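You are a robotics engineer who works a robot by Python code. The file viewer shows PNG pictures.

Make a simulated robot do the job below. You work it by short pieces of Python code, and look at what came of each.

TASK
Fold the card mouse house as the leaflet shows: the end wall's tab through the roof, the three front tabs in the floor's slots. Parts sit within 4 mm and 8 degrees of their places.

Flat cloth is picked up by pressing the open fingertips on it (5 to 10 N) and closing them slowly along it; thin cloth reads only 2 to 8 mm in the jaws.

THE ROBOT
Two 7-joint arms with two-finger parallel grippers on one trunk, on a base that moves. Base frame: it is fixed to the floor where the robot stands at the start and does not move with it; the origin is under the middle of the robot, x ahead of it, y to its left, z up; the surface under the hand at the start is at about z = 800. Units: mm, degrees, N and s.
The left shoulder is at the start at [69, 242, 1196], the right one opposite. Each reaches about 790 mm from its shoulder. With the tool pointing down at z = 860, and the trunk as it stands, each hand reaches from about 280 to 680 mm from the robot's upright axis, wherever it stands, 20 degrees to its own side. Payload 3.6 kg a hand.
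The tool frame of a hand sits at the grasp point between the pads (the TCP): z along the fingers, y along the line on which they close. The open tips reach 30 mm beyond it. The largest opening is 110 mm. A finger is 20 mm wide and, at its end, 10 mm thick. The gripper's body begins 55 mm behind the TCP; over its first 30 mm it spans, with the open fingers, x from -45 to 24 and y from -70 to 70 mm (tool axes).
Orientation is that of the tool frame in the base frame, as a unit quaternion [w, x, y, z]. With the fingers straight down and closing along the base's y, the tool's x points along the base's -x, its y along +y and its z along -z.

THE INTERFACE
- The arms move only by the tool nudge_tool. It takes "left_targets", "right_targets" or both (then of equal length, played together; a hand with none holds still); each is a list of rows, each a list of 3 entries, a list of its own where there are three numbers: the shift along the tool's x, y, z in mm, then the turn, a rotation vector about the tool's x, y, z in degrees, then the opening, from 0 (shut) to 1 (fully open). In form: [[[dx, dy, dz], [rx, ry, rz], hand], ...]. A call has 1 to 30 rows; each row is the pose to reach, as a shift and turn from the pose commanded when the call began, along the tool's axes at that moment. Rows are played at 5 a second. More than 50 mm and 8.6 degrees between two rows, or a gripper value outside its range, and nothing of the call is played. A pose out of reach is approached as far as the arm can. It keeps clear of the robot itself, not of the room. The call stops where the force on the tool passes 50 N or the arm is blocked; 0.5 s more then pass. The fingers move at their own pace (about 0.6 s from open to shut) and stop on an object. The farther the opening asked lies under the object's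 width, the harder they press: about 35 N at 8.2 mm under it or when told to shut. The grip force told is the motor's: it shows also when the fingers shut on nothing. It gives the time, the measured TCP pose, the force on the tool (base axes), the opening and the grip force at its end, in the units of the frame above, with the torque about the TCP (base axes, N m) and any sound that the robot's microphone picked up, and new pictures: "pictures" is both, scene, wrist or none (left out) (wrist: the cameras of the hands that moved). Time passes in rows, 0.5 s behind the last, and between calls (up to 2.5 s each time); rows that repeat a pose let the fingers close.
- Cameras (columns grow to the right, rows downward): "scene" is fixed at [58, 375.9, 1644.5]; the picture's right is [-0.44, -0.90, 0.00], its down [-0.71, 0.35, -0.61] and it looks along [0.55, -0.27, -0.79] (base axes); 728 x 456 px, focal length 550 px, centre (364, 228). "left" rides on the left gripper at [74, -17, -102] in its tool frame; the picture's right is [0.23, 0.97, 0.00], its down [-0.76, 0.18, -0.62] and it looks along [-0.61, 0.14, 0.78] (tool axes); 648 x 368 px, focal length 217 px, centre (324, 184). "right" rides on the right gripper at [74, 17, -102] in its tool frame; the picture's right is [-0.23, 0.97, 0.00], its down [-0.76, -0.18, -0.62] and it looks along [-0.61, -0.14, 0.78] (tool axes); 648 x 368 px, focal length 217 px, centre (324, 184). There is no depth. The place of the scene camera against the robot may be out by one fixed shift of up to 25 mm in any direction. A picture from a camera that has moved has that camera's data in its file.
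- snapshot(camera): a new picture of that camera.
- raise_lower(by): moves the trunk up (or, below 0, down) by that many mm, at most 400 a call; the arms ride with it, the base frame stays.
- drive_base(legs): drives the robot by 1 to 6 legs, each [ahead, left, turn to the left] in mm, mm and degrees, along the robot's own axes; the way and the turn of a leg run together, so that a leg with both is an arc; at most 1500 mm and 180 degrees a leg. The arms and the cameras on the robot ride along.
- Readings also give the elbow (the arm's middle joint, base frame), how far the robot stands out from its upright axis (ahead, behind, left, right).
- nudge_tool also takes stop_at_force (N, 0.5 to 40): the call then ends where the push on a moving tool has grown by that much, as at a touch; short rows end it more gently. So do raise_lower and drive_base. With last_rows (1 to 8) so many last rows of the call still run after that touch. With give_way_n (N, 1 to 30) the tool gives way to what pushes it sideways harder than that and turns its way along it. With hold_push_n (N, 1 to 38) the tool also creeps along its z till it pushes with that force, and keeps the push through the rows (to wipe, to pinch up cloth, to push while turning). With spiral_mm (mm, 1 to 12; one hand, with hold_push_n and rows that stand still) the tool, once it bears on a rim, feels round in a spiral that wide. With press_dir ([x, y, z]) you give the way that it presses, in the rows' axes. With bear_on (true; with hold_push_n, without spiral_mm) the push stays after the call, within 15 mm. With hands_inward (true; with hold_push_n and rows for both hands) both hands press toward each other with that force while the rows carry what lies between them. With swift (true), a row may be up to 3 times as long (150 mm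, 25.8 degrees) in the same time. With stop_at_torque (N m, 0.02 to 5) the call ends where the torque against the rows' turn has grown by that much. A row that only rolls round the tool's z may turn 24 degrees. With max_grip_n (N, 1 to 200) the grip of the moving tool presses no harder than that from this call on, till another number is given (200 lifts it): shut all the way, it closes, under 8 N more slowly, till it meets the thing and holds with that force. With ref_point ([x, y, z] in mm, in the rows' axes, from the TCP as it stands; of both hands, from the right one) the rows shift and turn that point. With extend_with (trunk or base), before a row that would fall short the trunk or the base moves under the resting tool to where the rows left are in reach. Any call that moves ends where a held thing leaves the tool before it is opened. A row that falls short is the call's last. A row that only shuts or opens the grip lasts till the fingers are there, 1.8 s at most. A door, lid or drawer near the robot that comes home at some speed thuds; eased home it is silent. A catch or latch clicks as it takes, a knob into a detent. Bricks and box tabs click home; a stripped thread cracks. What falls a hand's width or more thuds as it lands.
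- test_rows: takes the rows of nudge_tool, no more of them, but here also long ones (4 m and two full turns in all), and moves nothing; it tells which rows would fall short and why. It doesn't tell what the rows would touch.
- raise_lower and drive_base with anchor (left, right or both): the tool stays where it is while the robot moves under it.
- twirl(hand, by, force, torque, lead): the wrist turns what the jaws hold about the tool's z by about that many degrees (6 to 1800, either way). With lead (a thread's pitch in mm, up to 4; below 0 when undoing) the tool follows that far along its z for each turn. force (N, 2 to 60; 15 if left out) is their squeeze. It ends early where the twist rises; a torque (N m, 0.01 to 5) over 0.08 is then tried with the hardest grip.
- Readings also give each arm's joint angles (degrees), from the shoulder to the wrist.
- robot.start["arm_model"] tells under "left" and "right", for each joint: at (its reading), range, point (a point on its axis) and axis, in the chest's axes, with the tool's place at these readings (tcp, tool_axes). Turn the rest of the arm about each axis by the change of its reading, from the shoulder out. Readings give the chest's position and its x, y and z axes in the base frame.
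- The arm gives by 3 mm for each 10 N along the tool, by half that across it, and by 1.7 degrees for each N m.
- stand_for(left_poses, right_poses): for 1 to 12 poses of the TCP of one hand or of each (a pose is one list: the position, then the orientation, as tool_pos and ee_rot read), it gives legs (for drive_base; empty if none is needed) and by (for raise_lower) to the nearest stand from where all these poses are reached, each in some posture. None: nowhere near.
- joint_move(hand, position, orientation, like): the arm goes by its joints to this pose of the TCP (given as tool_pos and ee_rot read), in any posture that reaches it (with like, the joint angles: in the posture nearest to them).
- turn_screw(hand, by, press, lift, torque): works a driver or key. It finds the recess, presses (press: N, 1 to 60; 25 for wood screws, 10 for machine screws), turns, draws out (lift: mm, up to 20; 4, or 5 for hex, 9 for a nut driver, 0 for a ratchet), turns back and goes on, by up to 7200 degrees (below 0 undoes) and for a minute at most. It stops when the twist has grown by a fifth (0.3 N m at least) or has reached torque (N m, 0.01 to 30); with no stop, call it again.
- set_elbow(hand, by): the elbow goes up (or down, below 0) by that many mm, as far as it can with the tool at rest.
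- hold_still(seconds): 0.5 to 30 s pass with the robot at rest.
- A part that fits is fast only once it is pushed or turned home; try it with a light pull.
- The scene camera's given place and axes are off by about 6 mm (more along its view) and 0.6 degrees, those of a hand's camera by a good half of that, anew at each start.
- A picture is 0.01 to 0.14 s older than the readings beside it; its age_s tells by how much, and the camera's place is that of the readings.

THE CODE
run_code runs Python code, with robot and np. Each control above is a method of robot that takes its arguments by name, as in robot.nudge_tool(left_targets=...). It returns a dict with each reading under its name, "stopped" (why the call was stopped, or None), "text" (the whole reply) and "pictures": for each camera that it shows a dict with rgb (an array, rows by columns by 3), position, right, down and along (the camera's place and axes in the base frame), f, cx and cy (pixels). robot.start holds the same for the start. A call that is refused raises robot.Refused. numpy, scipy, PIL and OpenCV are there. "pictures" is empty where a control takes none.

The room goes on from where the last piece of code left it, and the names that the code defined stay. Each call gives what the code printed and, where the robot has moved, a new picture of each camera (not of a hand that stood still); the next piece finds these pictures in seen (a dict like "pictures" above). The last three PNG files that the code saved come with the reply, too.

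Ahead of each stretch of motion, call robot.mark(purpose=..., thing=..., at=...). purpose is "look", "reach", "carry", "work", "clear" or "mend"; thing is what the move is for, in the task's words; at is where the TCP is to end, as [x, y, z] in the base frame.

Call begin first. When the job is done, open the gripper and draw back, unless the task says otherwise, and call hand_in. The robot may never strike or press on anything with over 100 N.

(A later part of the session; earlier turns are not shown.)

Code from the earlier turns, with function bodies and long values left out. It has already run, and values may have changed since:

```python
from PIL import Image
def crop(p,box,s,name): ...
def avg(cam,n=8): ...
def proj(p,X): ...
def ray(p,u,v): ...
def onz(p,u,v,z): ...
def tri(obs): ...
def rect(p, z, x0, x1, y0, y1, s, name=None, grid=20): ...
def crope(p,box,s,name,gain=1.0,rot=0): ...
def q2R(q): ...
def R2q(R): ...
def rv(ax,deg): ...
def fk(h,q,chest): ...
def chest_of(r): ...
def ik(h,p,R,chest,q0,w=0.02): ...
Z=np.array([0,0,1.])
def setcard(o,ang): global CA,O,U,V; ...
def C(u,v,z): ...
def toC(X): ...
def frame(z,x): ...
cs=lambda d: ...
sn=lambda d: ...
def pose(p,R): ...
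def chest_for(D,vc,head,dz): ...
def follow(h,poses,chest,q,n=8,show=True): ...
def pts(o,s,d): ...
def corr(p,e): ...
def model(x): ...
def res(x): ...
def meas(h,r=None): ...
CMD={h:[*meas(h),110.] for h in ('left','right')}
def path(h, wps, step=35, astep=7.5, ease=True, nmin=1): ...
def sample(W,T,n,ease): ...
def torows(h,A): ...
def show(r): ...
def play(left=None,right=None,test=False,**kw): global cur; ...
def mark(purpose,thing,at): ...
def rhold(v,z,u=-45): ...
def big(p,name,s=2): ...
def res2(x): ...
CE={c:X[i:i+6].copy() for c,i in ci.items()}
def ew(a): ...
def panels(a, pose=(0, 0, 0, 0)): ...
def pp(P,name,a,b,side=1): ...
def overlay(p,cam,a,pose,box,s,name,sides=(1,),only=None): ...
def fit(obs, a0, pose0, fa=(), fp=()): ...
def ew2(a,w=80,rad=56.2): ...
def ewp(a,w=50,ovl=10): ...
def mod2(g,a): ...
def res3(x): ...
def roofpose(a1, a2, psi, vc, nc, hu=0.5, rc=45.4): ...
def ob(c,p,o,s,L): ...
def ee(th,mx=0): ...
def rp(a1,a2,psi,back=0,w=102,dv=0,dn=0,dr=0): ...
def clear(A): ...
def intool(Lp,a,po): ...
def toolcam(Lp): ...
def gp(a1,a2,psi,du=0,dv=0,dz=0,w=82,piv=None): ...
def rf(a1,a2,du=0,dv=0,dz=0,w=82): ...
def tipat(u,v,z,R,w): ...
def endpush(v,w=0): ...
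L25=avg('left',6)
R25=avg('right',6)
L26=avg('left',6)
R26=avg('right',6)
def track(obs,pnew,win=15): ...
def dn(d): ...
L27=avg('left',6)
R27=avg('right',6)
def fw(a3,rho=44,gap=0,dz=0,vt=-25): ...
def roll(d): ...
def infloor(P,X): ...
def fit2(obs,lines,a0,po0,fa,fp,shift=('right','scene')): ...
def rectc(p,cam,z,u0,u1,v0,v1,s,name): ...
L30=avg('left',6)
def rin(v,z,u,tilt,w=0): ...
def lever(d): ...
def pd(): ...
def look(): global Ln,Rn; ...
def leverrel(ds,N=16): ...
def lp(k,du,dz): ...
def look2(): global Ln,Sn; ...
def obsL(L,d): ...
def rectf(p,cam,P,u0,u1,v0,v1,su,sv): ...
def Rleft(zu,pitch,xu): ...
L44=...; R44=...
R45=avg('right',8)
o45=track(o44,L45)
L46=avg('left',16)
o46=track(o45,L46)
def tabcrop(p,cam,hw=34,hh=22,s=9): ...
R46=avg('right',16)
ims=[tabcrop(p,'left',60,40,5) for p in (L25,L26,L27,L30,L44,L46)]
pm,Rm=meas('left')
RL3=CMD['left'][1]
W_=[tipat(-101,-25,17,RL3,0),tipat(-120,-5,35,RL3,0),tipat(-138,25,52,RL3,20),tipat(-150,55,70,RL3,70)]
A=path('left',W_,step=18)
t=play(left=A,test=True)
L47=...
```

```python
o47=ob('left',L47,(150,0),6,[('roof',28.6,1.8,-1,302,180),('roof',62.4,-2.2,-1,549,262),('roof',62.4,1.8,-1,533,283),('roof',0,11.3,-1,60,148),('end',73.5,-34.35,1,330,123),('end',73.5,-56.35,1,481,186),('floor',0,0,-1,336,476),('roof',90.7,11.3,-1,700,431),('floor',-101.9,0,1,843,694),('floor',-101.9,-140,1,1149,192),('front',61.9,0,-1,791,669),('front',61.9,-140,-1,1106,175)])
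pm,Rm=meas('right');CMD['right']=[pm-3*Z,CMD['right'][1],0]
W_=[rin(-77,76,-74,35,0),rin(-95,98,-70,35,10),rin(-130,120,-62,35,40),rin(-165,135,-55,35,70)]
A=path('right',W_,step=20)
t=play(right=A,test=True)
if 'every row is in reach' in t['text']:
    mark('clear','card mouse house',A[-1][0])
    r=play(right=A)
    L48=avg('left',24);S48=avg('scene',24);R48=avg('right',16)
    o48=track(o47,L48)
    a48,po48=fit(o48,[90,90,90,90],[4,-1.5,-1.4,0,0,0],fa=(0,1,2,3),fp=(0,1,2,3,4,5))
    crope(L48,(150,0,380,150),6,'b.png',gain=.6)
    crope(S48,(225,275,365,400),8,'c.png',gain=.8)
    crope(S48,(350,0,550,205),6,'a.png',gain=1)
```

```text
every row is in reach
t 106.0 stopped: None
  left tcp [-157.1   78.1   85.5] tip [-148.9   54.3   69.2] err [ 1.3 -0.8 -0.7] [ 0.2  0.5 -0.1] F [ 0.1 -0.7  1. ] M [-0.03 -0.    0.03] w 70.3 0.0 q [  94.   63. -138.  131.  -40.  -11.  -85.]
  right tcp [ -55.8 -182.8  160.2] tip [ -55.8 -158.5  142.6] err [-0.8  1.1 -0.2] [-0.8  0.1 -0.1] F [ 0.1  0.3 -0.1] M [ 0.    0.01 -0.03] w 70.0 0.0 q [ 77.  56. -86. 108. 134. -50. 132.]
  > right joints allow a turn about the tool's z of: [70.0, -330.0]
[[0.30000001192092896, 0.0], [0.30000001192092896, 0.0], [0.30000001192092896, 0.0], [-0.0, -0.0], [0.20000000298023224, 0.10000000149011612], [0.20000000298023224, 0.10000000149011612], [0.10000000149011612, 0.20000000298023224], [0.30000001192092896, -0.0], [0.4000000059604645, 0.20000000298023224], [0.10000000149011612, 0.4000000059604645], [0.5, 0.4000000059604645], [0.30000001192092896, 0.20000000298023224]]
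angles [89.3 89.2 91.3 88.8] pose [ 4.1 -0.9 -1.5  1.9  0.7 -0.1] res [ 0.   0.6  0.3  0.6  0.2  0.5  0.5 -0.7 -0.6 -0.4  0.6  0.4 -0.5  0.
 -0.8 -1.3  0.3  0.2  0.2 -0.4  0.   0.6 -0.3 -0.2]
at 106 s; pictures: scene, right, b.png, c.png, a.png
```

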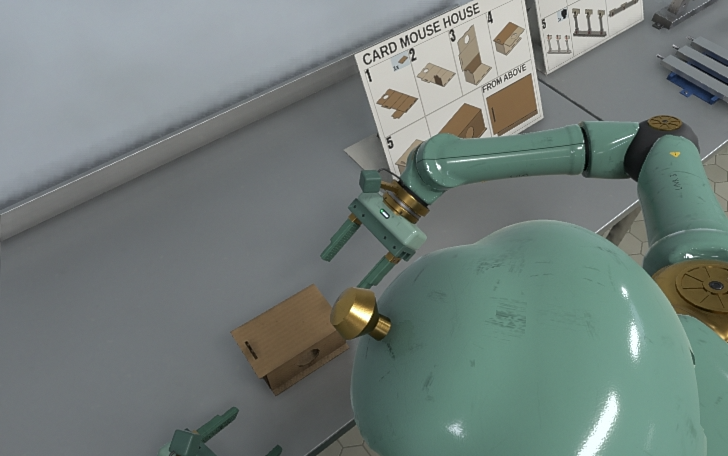

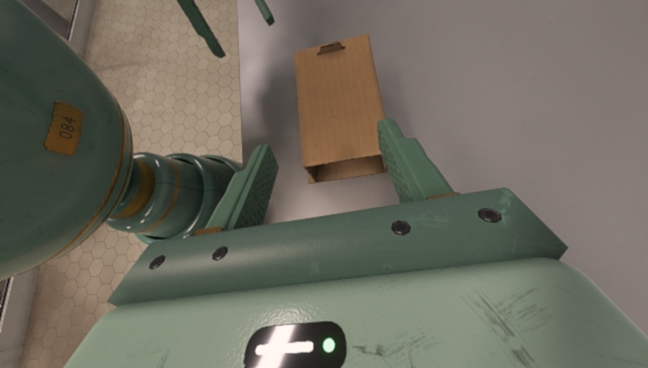

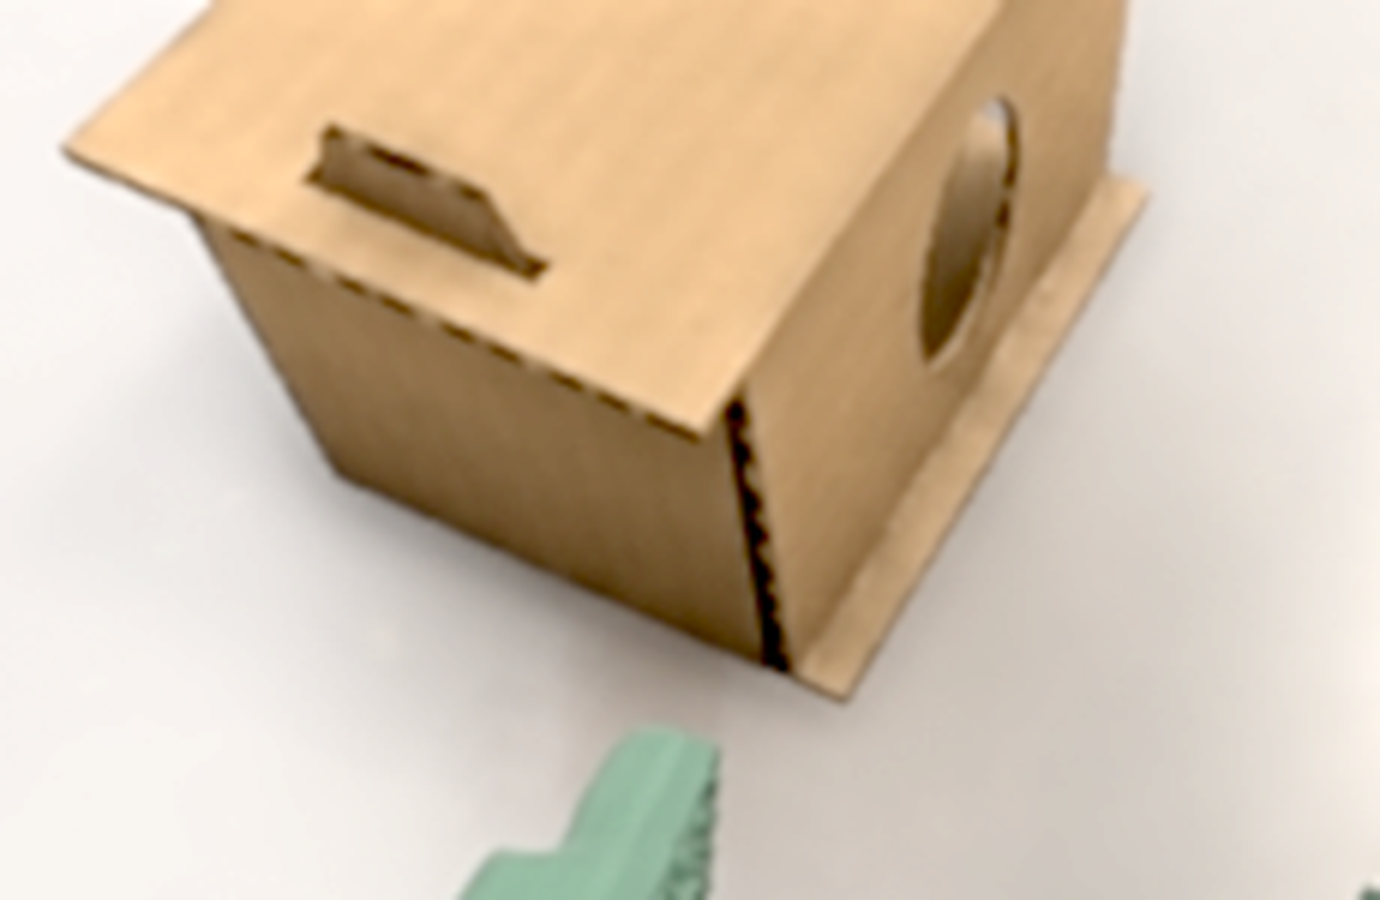

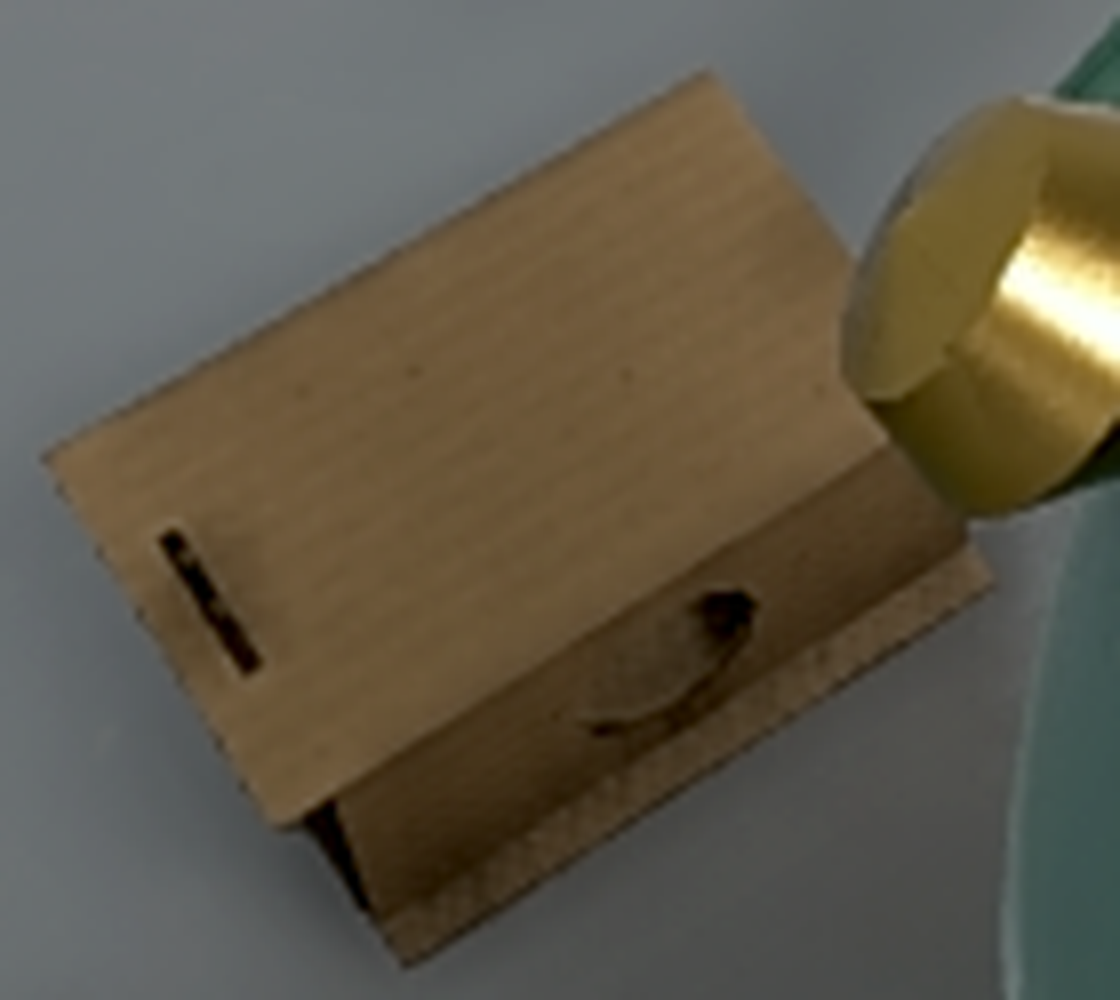

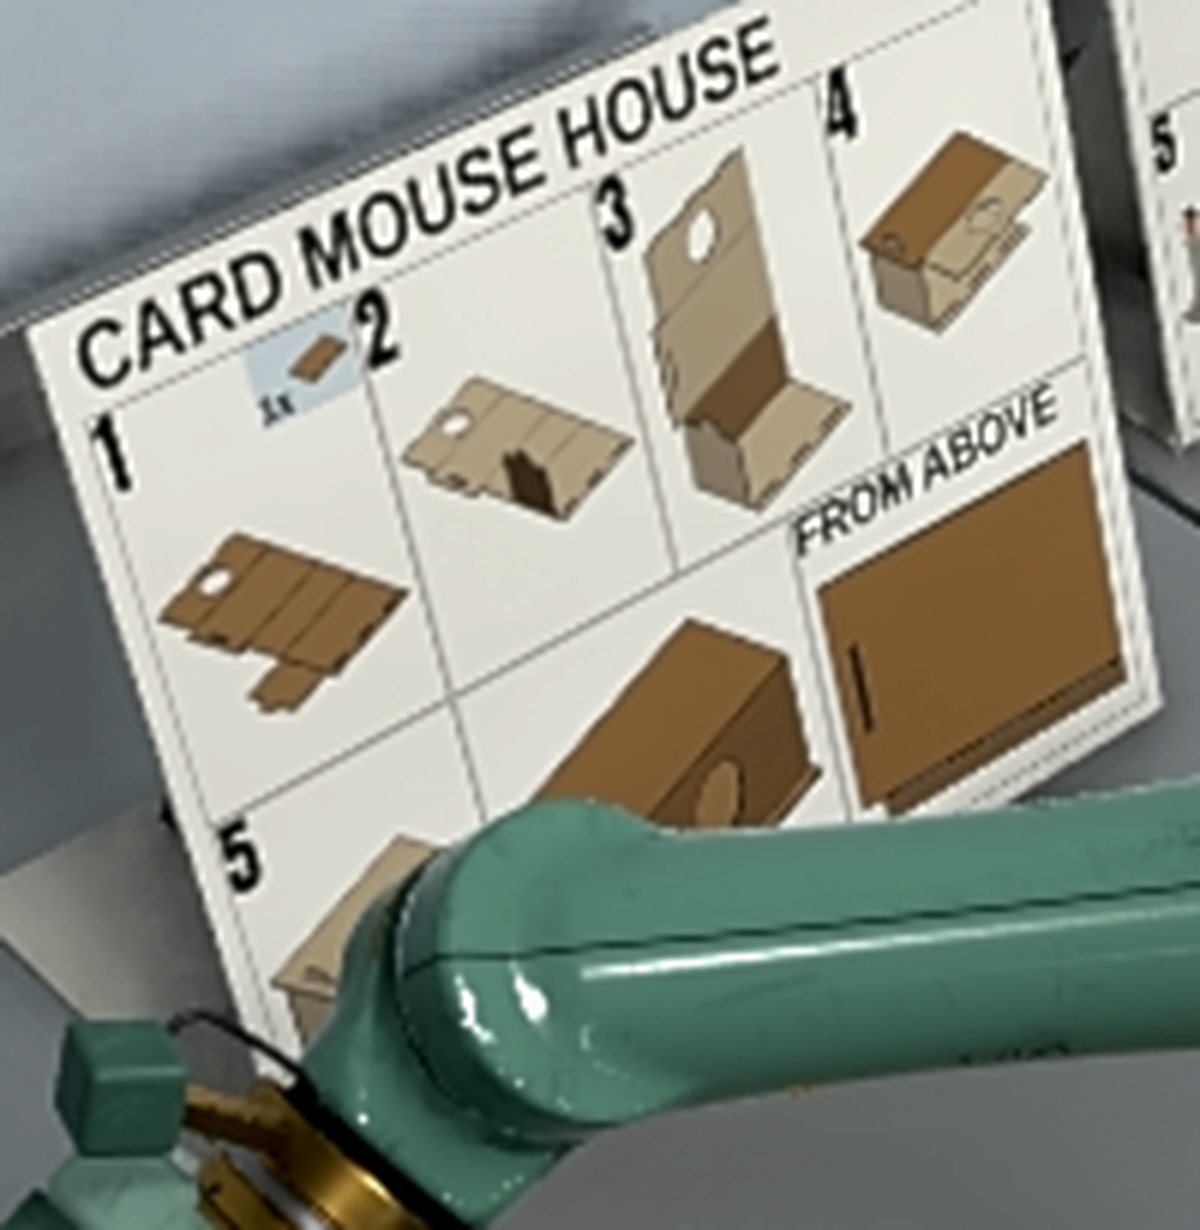

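```python
r=robot.hold_still(seconds=3);cur=r;show(r)
L49=avg('left',24);S49=avg('scene',12);R49=avg('right',24)
o49=track(o48,L49)
crope(R49,(270,20,410,200),6,'a.png',gain=.7)
Image.fromarray(np.vstack([robot.start['pictures']['scene']['rgb'],S49['rgb']])).save('b.png')
```

```text
t 109.0 stopped: None
  left tcp [-157.    78.    85.4] tip [-148.8   54.3   69.1] err [ 1.4 -0.8 -0.8] [ 0.2  0.5 -0.1] F [-0.4 -0.2 -0.3] M [-0.01 -0.03  0.01] w 70.3 0.1 q [  94.   63. -138.  131.  -40.  -11.  -85.]
  right tcp [ -54.7 -181.4  161.4] tip [ -54.8 -157.1  143.8] err [0.3 2.4 1. ] [-0.9  0.3  0.1] F [-0.3 -0.1 -0.1] M [0.   0.01 0.02] w 70.0 0.0 q [ 77.  55. -86. 108. 134. -50. 132.]
  > left_mean force: [-0.04, 0.07, -0.02]
  > right_mean force: [0.02, 0.15, -0.02]
[[0.10000000149011612, -0.10000000149011612], [0.0, -0.10000000149011612], [0.0, -0.10000000149011612], [0.10000000149011612, -0.0], [0.10000000149011612, -0.10000000149011612], [0.20000000298023224, 0.10000000149011612], [0.20000000298023224, 0.0], [0.10000000149011612, -0.0], [0.10000000149011612, -0.0], [-0.10000000149011612, 0.10000000149011612], [-0.0, -0.10000000149011612], [-0.0, 0.20000000298023224]]
at 109 s; pictures: scene, a.png, b.png
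```

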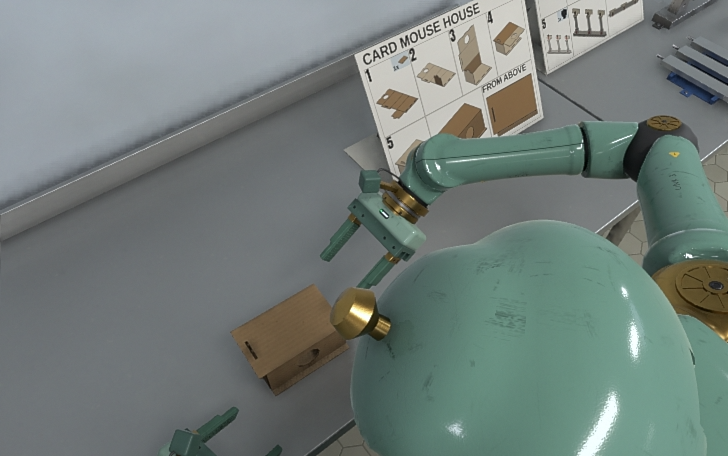

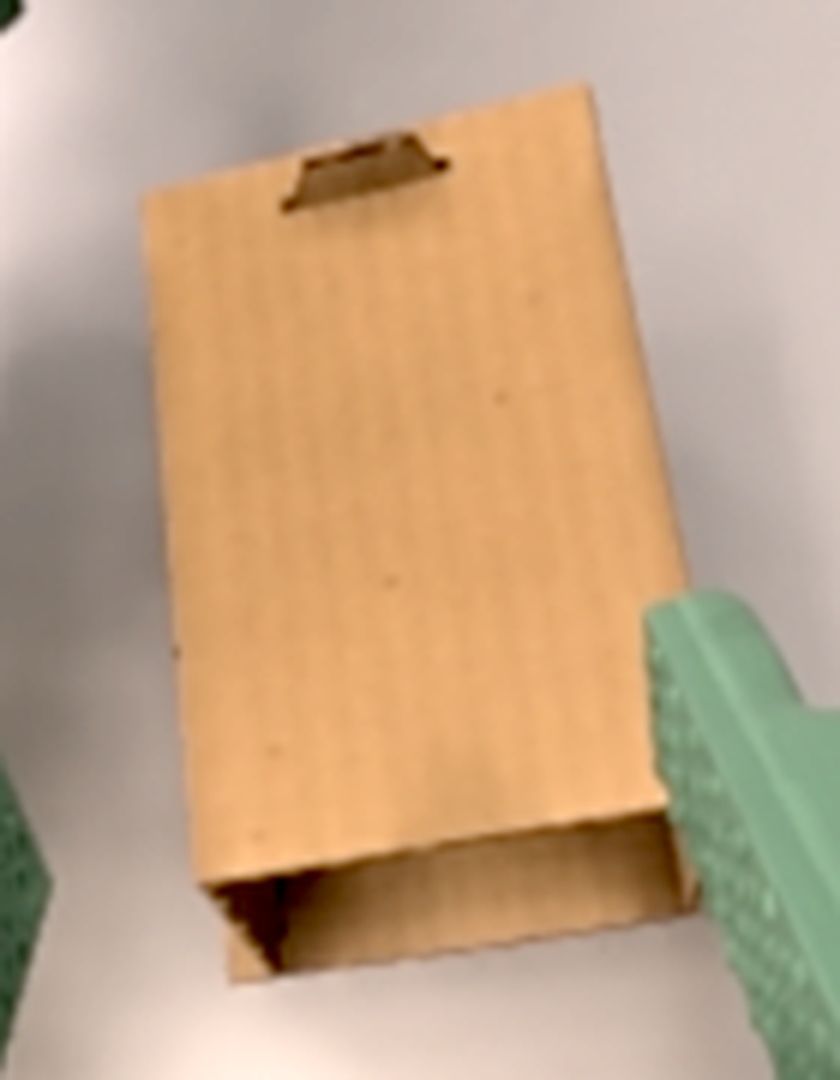

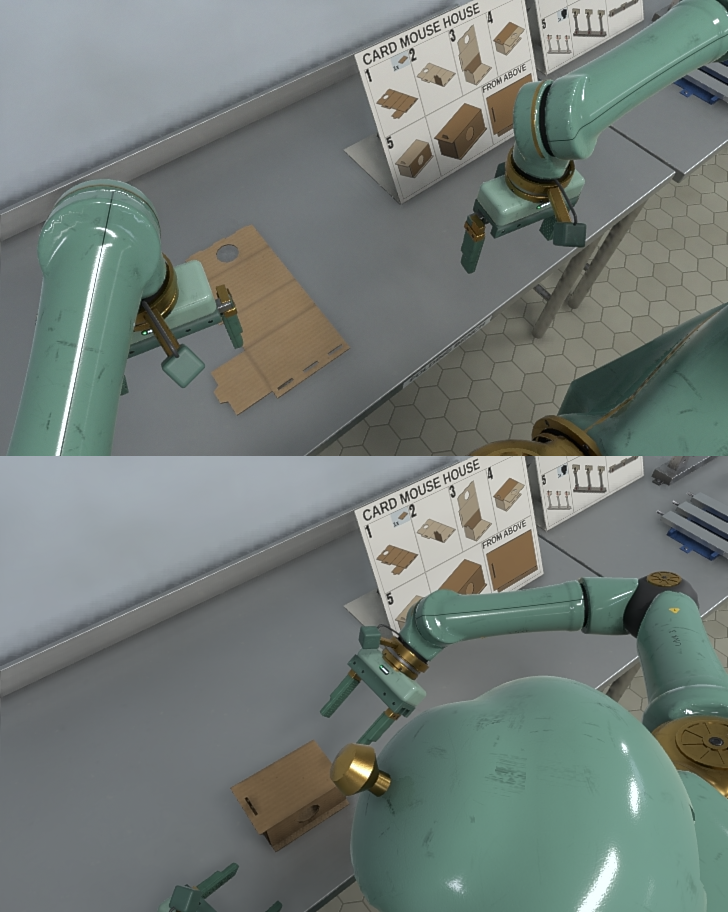

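Request:
hand_in()

```text
Handed in.
```

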